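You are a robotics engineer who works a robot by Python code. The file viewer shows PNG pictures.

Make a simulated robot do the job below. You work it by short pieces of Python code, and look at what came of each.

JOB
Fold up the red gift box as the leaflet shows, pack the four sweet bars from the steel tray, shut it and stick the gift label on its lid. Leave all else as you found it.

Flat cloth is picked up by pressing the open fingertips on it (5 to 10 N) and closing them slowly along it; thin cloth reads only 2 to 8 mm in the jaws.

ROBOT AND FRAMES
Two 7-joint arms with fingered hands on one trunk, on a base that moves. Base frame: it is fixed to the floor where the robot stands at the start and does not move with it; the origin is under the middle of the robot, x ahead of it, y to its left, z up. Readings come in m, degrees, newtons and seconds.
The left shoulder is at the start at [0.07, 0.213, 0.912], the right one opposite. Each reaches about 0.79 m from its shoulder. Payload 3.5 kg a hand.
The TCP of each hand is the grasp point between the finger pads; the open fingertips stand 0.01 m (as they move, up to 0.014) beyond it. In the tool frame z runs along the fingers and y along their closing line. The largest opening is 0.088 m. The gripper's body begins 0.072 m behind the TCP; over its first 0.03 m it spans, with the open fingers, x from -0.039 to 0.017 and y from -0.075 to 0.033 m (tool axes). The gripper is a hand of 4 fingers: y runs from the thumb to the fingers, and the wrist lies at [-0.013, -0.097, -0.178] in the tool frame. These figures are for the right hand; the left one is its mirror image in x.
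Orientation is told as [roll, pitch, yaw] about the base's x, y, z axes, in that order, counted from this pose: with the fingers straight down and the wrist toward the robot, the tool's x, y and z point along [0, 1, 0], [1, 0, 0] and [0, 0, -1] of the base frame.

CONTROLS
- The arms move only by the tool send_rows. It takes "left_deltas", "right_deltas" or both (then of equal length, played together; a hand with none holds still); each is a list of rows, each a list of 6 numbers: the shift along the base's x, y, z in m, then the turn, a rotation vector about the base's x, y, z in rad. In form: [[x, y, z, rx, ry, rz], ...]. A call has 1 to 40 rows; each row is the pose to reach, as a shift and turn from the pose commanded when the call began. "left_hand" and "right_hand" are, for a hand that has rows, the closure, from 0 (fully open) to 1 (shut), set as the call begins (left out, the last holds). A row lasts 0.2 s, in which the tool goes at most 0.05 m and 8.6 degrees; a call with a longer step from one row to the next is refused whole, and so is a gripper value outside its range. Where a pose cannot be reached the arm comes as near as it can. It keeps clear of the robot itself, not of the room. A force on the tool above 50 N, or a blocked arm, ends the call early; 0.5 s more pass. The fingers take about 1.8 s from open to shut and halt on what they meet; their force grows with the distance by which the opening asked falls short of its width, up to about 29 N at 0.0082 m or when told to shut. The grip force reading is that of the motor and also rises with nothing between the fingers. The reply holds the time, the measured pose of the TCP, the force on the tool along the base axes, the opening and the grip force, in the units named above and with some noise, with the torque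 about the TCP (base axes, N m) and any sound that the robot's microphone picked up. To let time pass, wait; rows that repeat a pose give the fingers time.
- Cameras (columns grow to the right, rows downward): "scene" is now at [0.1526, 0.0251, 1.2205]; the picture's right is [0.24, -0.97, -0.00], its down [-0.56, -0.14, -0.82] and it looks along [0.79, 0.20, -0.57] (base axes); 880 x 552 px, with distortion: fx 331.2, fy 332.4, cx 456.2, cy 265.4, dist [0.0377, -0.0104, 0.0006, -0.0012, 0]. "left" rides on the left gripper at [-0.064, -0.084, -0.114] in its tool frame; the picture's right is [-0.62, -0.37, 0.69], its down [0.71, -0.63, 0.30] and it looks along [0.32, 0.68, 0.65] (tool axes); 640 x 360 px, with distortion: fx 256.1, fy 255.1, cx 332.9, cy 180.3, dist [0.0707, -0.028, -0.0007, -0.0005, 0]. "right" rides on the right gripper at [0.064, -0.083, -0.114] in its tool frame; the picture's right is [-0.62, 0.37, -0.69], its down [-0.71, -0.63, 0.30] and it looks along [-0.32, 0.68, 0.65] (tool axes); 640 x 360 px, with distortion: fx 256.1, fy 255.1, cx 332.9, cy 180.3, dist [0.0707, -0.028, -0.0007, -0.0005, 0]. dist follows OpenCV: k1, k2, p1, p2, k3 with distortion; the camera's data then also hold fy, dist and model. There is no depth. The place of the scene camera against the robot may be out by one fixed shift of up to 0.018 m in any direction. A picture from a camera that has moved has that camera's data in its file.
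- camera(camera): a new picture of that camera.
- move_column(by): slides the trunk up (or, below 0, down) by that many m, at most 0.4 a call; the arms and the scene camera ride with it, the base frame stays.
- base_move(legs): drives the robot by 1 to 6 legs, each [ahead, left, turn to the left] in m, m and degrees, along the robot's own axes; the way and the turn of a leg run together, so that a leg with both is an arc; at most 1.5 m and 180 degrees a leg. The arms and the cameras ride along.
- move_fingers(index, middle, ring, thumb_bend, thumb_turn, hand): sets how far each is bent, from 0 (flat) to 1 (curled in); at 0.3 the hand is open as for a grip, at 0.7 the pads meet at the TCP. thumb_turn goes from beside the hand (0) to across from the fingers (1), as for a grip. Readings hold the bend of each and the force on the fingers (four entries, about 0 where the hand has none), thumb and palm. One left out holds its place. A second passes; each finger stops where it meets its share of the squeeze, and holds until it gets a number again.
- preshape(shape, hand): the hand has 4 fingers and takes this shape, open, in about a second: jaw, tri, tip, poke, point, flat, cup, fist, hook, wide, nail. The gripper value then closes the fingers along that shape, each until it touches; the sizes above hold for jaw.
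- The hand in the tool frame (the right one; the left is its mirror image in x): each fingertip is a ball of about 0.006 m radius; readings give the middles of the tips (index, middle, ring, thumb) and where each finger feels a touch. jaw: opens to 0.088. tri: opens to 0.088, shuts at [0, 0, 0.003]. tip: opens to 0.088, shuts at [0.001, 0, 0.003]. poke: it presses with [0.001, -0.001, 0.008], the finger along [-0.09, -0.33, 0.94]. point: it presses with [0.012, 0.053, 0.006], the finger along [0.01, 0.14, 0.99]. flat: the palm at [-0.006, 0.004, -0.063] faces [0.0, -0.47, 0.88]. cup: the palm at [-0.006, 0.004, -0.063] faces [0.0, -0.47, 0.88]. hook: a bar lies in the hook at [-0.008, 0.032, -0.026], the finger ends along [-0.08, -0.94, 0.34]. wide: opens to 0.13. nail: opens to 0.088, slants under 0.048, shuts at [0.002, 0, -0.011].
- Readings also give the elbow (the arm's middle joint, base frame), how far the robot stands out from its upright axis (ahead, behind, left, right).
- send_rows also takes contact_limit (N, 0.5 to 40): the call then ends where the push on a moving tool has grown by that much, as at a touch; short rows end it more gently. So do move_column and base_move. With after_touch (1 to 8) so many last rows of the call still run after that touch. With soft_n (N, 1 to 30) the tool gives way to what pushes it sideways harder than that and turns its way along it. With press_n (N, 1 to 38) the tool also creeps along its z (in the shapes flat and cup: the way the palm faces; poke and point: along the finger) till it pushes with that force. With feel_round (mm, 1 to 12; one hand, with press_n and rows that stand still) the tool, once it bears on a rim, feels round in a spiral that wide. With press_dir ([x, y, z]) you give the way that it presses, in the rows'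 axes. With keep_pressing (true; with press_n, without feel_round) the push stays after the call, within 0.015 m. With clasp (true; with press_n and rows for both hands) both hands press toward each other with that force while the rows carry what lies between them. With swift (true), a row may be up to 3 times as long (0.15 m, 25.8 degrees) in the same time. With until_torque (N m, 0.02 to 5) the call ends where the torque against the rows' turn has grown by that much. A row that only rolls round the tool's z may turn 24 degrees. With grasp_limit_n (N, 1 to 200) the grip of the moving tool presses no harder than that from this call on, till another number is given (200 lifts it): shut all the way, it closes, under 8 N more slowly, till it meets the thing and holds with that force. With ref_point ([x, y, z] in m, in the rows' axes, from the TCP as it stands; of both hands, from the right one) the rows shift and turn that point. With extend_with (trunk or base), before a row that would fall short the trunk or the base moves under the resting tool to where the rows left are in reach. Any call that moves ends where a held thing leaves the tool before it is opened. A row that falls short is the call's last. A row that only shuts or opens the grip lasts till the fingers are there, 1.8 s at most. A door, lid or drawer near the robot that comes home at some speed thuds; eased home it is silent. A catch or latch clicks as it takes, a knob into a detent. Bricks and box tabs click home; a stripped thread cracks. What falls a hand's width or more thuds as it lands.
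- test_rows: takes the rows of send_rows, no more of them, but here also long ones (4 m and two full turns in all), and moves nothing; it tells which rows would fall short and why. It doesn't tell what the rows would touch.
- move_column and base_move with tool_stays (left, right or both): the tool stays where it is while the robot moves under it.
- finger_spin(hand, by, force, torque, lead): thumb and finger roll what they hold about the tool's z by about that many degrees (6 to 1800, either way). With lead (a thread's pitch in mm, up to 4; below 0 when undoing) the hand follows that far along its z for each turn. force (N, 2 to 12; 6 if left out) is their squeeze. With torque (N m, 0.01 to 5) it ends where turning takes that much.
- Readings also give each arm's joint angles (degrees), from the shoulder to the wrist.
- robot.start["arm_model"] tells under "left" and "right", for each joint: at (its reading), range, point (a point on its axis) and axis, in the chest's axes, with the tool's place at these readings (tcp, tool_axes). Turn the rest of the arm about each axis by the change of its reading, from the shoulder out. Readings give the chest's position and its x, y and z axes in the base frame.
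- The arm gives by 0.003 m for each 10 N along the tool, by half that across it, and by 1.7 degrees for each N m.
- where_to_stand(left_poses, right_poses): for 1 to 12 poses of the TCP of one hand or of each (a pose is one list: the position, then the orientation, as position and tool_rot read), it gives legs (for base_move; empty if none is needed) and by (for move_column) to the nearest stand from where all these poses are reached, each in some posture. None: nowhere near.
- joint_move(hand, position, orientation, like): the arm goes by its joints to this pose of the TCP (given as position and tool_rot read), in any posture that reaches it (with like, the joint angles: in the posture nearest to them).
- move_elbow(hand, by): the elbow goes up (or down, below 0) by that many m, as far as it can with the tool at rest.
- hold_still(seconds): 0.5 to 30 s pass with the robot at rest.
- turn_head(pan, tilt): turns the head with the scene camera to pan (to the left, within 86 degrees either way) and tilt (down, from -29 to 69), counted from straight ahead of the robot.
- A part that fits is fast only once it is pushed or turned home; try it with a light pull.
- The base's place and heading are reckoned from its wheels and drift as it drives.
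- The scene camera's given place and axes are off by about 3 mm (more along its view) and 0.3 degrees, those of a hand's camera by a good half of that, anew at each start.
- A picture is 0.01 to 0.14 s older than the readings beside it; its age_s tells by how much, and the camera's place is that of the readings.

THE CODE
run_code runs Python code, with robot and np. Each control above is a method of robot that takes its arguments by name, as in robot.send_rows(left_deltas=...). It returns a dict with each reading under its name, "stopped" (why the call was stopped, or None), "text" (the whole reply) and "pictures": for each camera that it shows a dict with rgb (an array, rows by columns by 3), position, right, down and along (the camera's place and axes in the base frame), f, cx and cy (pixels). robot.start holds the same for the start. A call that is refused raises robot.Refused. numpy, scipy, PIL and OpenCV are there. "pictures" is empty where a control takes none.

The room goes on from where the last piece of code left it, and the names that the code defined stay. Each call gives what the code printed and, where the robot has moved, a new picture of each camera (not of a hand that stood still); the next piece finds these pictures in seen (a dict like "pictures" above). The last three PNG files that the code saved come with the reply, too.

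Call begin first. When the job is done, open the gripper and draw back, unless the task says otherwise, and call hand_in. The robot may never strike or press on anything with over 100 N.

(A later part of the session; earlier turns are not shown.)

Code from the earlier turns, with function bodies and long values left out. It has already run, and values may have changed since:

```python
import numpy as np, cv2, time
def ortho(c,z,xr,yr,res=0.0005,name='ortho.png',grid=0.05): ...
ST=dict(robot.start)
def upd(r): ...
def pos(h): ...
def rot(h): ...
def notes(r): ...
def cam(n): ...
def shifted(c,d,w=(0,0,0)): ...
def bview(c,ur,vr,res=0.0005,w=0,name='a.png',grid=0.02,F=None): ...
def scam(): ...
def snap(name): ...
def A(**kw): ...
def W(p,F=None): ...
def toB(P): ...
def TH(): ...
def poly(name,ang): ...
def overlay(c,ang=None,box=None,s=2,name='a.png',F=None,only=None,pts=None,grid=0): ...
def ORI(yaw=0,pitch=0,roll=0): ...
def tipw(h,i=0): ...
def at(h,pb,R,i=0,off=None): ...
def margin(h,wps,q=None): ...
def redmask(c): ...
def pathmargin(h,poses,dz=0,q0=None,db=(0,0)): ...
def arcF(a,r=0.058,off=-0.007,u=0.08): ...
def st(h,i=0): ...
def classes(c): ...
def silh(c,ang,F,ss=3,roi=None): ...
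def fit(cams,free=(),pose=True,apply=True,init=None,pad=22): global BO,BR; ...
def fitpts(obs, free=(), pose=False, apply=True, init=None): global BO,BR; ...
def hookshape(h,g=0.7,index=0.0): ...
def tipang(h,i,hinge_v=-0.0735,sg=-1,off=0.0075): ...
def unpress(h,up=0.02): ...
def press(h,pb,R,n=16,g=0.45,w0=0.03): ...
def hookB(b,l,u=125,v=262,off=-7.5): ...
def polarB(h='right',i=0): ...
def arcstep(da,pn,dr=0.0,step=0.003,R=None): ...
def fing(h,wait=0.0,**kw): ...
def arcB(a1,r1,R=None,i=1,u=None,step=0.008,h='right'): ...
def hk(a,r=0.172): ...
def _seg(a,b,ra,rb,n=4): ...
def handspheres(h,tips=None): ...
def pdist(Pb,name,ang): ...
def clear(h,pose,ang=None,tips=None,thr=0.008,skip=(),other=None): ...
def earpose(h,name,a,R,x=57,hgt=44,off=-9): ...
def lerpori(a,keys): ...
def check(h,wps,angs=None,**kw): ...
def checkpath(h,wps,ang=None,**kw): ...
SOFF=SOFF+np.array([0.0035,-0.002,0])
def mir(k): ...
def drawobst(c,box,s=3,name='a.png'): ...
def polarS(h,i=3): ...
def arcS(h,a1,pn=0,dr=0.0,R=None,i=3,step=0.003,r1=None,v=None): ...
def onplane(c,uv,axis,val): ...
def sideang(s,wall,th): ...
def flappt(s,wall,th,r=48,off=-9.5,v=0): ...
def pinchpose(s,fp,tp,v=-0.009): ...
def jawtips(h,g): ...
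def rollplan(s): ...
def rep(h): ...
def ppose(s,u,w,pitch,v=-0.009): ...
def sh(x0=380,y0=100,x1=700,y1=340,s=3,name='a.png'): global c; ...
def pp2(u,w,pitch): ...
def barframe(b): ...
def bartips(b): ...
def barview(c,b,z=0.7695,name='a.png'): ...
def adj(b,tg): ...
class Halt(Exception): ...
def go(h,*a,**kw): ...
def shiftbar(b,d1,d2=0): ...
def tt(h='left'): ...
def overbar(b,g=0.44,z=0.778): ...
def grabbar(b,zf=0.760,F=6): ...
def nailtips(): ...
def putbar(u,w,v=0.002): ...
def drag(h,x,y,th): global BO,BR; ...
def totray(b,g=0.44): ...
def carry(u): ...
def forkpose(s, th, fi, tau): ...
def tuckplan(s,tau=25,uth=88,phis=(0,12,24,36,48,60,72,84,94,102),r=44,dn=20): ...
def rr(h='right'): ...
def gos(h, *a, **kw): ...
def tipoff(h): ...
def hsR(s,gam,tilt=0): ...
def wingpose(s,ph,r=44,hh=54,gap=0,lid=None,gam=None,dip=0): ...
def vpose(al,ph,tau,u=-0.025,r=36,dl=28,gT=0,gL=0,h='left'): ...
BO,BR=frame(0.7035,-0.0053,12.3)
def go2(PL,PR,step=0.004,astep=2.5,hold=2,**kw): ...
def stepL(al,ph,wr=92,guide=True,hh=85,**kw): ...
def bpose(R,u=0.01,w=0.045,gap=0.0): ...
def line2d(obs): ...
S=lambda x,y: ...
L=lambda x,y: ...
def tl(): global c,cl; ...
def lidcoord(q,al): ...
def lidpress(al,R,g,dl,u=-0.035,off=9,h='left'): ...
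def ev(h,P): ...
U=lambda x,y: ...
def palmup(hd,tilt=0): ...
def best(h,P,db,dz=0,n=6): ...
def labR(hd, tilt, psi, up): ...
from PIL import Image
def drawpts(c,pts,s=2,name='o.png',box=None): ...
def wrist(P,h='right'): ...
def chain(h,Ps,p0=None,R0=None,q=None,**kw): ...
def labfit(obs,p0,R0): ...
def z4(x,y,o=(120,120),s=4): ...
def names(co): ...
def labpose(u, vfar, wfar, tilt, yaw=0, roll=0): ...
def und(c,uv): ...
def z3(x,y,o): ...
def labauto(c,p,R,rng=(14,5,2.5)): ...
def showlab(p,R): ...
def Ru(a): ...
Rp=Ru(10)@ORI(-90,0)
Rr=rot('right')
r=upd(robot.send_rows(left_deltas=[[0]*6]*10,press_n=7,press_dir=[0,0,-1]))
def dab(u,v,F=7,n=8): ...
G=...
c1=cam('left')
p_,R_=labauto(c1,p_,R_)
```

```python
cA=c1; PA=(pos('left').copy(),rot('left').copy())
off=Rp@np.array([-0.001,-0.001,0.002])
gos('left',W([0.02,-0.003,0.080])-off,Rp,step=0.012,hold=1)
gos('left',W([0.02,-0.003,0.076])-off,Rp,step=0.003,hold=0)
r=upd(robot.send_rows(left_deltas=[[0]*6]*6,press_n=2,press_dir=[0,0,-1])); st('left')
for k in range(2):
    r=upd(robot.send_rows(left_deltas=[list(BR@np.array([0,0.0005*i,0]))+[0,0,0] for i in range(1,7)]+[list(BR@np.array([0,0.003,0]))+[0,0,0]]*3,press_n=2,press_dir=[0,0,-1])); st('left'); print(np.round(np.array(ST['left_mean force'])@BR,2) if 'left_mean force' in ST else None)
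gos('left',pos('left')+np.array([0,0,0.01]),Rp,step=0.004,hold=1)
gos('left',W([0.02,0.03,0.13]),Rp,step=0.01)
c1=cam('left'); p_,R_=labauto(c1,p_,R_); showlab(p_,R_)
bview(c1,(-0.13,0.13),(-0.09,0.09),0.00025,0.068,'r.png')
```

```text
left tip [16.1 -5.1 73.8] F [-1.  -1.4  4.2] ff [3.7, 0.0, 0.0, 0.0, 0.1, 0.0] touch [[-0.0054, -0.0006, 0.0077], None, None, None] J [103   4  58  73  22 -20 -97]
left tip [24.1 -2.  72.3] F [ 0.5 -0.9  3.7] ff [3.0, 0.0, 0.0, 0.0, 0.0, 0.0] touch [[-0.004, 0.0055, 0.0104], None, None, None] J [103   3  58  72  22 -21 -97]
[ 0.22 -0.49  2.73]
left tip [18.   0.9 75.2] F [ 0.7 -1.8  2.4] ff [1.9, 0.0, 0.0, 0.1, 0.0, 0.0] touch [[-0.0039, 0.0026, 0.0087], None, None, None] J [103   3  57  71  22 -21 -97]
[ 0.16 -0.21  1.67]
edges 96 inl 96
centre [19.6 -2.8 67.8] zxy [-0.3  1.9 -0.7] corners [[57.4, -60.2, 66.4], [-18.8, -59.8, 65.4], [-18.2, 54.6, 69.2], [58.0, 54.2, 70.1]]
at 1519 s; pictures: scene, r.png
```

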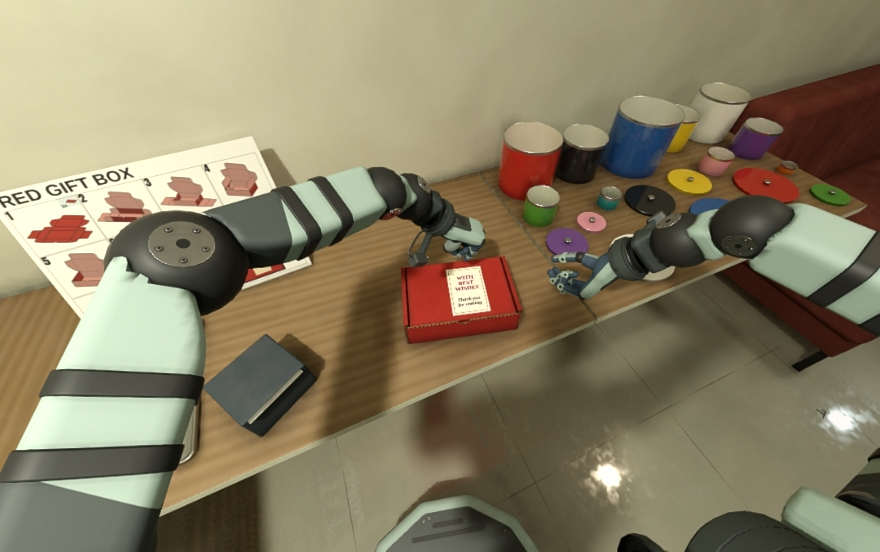

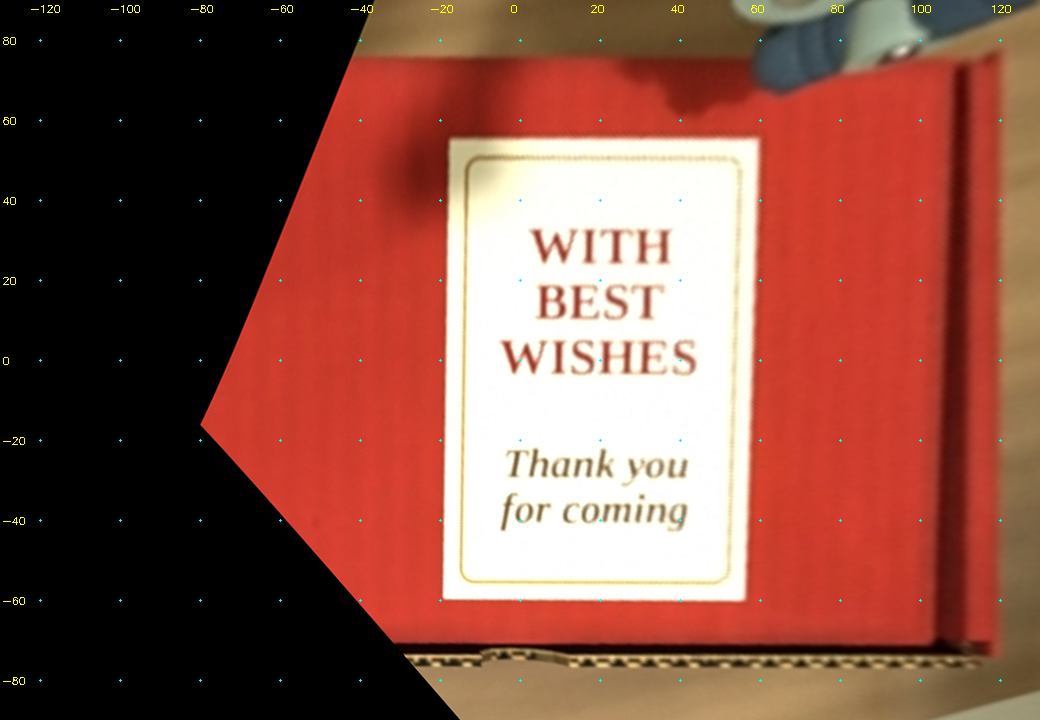

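```python
upd(robot.preshape(shape='tip',hand='left'))
gos('left',W([0.02,-0.003,0.085]),Rp,step=0.012,hold=4,left_hand=0.75)
gos('left',W([0.02,-0.003,0.078]),Rp,step=0.003,hold=0)
r=upd(robot.send_rows(left_deltas=[[0]*6]*8,press_n=4,press_dir=[0,0,-1])); st('left')
cB=cam('left'); showlab(*labauto(cB,p_,R_))
for k in range(3):
    r=upd(robot.send_rows(left_deltas=[list(BR@np.array([0,0.0005*i,0]))+[0,0,0] for i in range(1,5)]+[list(BR@np.array([0,0.002,0]))+[0,0,0]]*4,press_n=4,press_dir=[0,0,-1])); st('left'); print(np.round(np.array(ST['left_mean force'])@BR,2) if 'left_mean force' in ST else None)
gos('left',pos('left')+np.array([0,0,0.01]),Rp,step=0.004,hold=1)
gos('left',W([0.02,0.03,0.13]),Rp,step=0.01)
c1=cam('left'); p_,R_=labauto(c1,p_,R_); showlab(p_,R_)
bview(c1,(-0.13,0.13),(-0.09,0.09),0.00025,0.068,'r.png')
```

```text
left tip [38.9 -0.6 74.8] F [-0.8 -1.5  5.1] ff [0.1, 0.0, 0.0, 0.1, 5.5, 0.1] touch [None, None, None, [-0.003, -0.0209, 0.0094]] J [104   3  56  73  20 -20 -95]
edges 76 inl 76
centre [19.3 -3.1 67.3] zxy [-0.3  1.9 -0.2] corners [[57.1, -60.5, 65.5], [-19.1, -60.1, 65.3], [-18.6, 54.3, 69.0], [57.6, 54.0, 69.3]]
left tip [38.   0.8 74.3] F [ 0.8 -1.1  3.8] ff [0.8, 0.0, 0.0, 0.0, 2.6, 0.1] touch [[-0.0018, 0.019, 0.0092], None, None, [-0.0031, -0.021, 0.0101]] J [104   3  56  72  20 -21 -95]
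[-0.22 -1.7   3.7 ]
left tip [38.4  3.8 73.9] F [-0.1 -1.1  4.2] ff [4.7, 0.0, 0.0, 0.0, 0.0, 0.0] touch [[-0.0025, 0.019, 0.0114], None, None, None] J [104   2  56  72  20 -21 -95]
[-0.16 -1.14  4.07]
left tip [33.7  4.9 75.3] F [ 1.  -0.3  5.3] ff [1.4, 0.1, 0.0, 0.0, 3.9, 0.1] touch [[-0.0036, 0.0144, 0.0084], None, None, [-0.0026, -0.0163, 0.0096]] J [104   2  56  71  20 -22 -95]
[-0.24 -0.27  3.59]
edges 96 inl 96
centre [19.  -2.5 67.1] zxy [-0.4  2.  -0.8] corners [[56.7, -60.0, 65.7], [-19.4, -59.4, 64.7], [-18.7, 55.0, 68.6], [57.5, 54.5, 69.6]]
at 1533 s; pictures: scene, left, r.png
```

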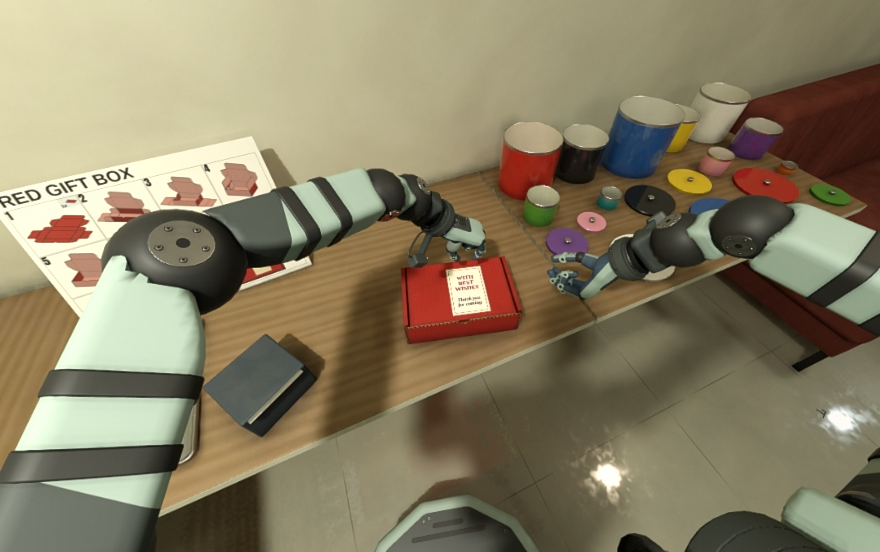

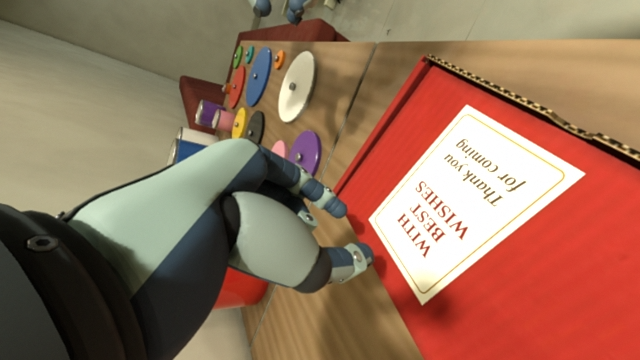

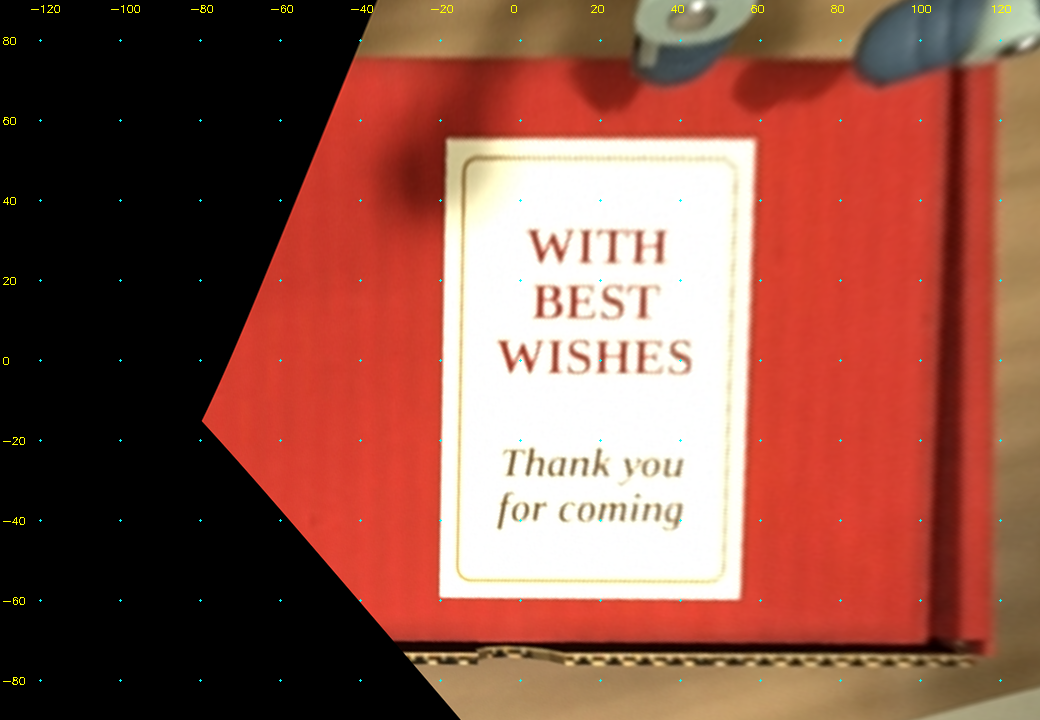

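```python
for v in (0.035,-0.003,-0.04):
    w0=0.0785+0.039*v
    gos('left',W([0.0195,v,w0+0.008]),Rp,step=0.012,hold=2,left_hand=0.62)
    gos('left',W([0.0195,v,w0]),Rp,step=0.003,hold=0)
    r=upd(robot.send_rows(left_deltas=[[0]*6]*14,press_n=12,press_dir=[0,0,-1])); st('left')
    if r['stopped']: raise Halt(r['stopped'])
    gos('left',pos('left')+np.array([0,0,0.012]),Rp,step=0.004,hold=1)
gos('left',W([-0.04,0.0,0.19]),Rp,step=0.015)
c1=cam('left'); p_,R_=labauto(c1,p_,R_); showlab(p_,R_)
bview(c1,(-0.13,0.13),(-0.09,0.09),0.00025,0.068,'r.png')
```

```text
left tip [44.  34.6 73.2] F [-1.5 -1.  10.7] ff [2.6, 0.1, 0.0, 0.0, 8.3, 0.0] touch [[-0.0024, 0.0242, 0.0097], None, None, [-0.0033, -0.0263, 0.0107]] J [102  -2  53  59  18 -29 -96]
left ['stopped in row 3 (left hand): the held thing left the tool; the commanded pose is now the measured one']
left tip [42.3 -4.6 72.8] F [ 0.3 -1.4  9.7] ff [5.4, 0.0, 0.0, 0.0, 3.8, 0.1] touch [[-0.0016, 0.0275, 0.0103], None, None, [-0.003, -0.027, 0.0098]] J [106   2  53  74  17 -20 -93]
left tip [ 43.5 -39.1  73. ] F [-1.3 -1.2 13.1] ff [7.1, 0.0, 0.1, 0.0, 5.4, 0.0] touch [[-0.0023, 0.0251, 0.0092], None, None, [-0.0026, -0.0272, 0.0087]] J [108   5  53  85  16 -14 -90]
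edges 96 inl 96
centre [19.5 -2.9 68.4] zxy [-0.4  1.8 -0.7] corners [[57.2, -60.4, 67.1], [-19.0, -59.9, 66.2], [-18.3, 54.6, 69.8], [57.9, 54.1, 70.7]]
at 1557 s; pictures: scene, left, r.png
```

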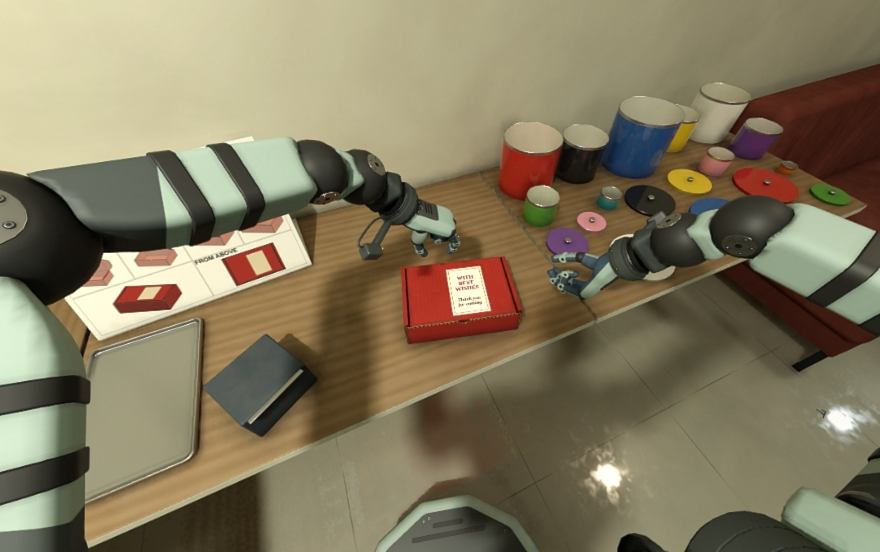

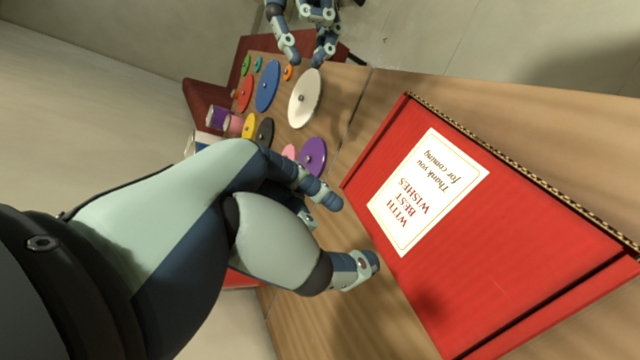

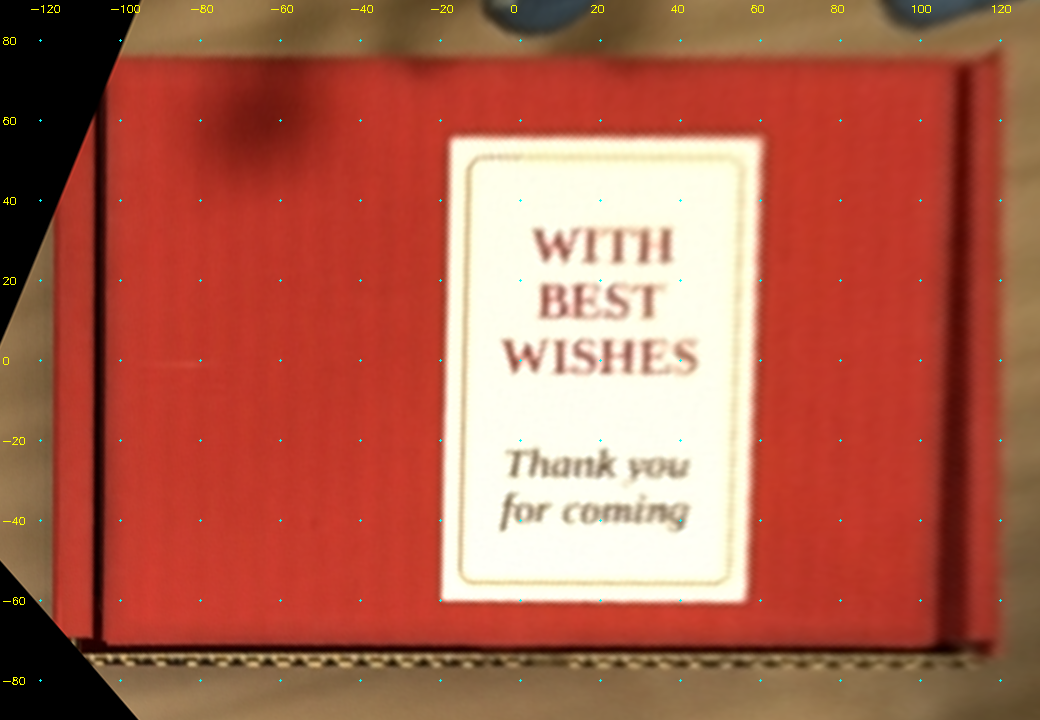

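```python
PLe=(np.array([0.60,0.26,1.02]),Rp); PRe=(W([0.23,-0.05,0.24]),Rr)
print(margin('left',[PLe])[0],margin('right',[PRe])[0])
gos('left',*PLe,step=0.02); gos('right',*PRe,step=0.015)
upd(robot.preshape(shape='jaw',hand='left')); upd(robot.preshape(shape='jaw',hand='right'))
upd(robot.send_rows(left_deltas=[[0]*6]*3,right_deltas=[[0]*6]*3,left_hand=0,right_hand=0))
upd(robot.turn_head(pan=8,tilt=42)); r=upd(robot.hold_still(seconds=8)); print(notes(r),ST['left_gripper_width'],ST['right_gripper_width'])
cs=scam(); c0=robot.start['pictures']['scene']
try: c0s=shifted(c0,SOFF)
except Exception as e: c0s=c0
ortho(c0s,0.765,(0.2,1.25),(-0.6,0.85),0.0015,'a.png'); ortho(cs,0.765,(0.2,1.25),(-0.6,0.85),0.0015,'b.png')
Image.fromarray(cs['rgb']).resize((1760,1104),Image.LANCZOS).save('s.png')
```

```text
[41, 43, 40, 36, 33, 29, 24] [30, 25, 19]
['stops so far: 1, the hardest at 51 N'] 0.0814 0.0818
at 1575 s; pictures: scene, right, left, a.png, b.png, s.png
```

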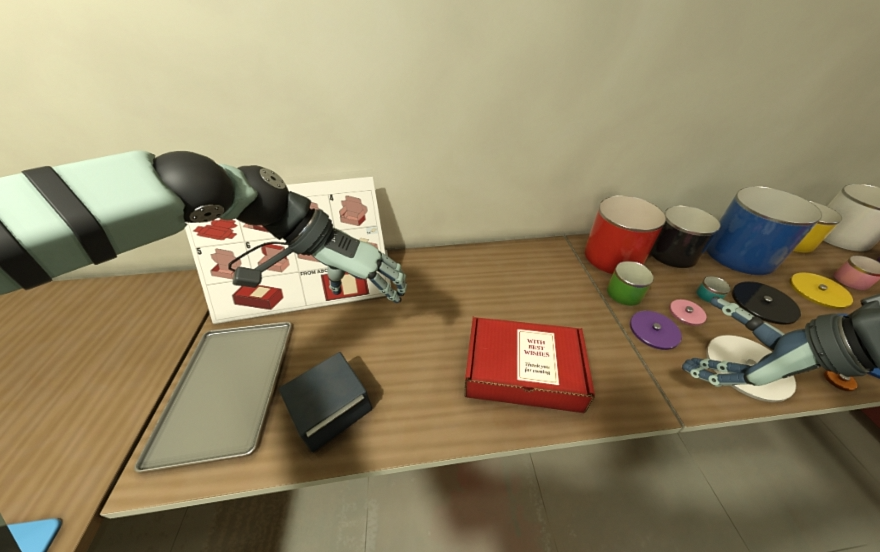

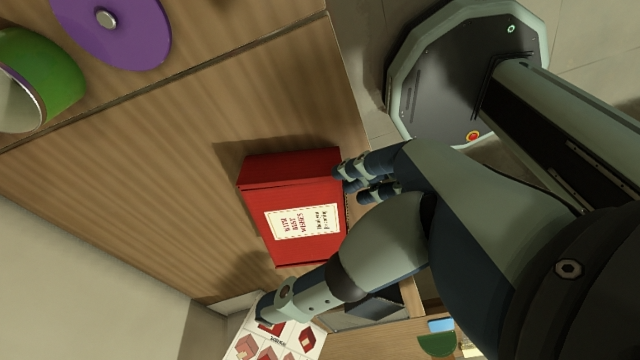

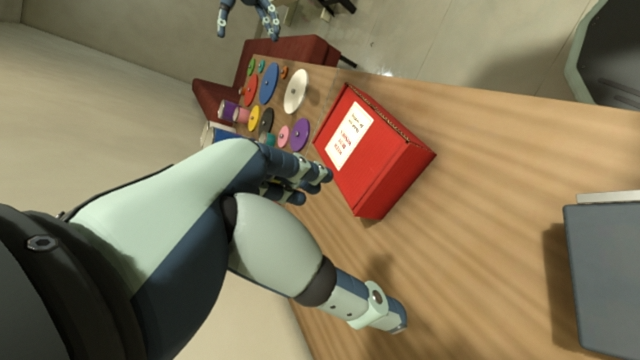

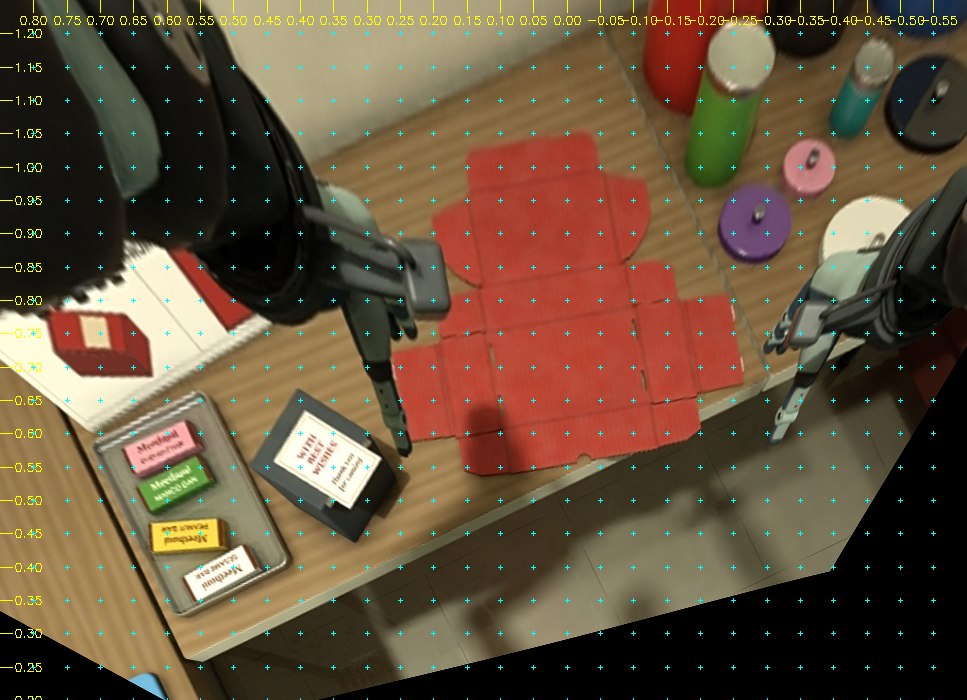

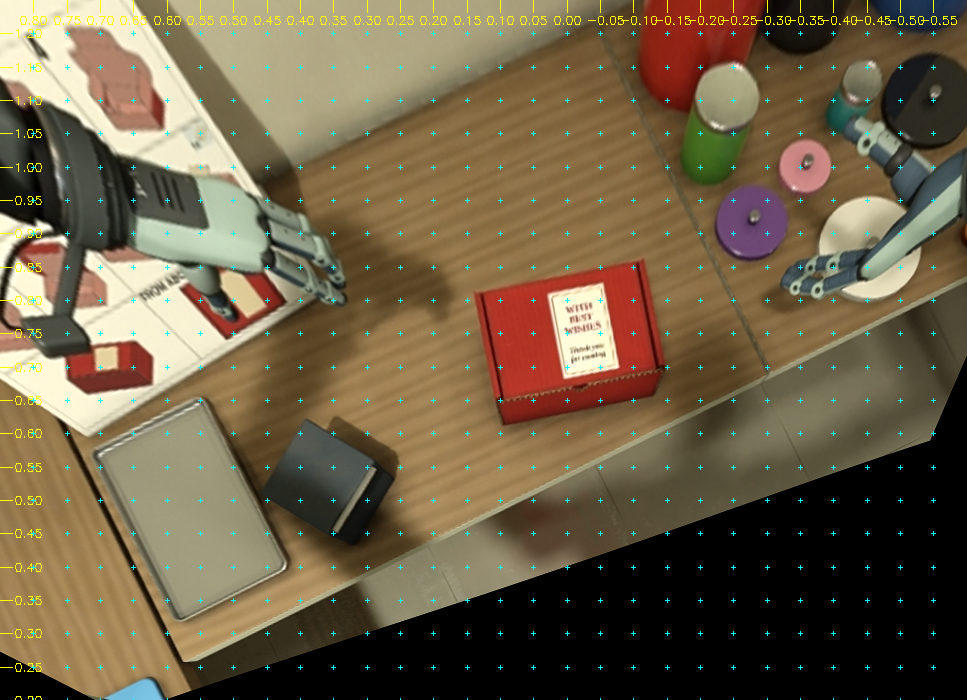

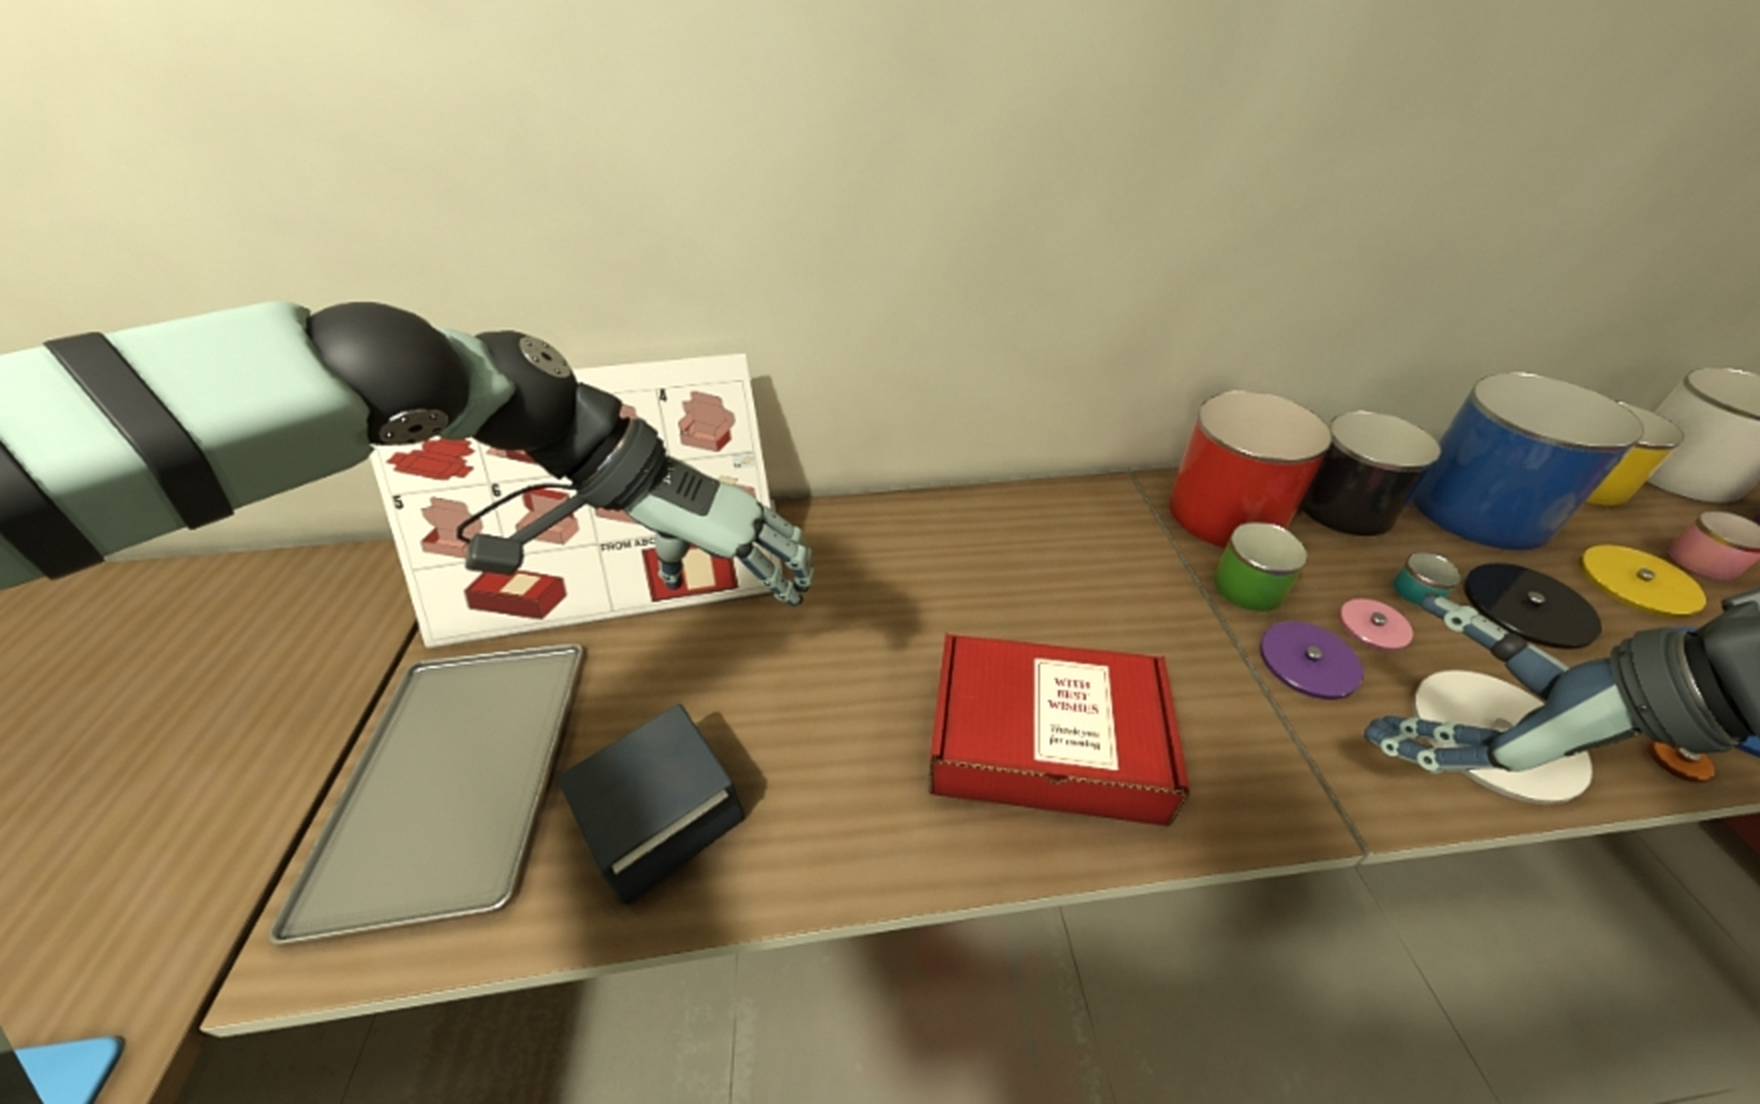

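Request:
hand_in()

```text
Handed in.
```

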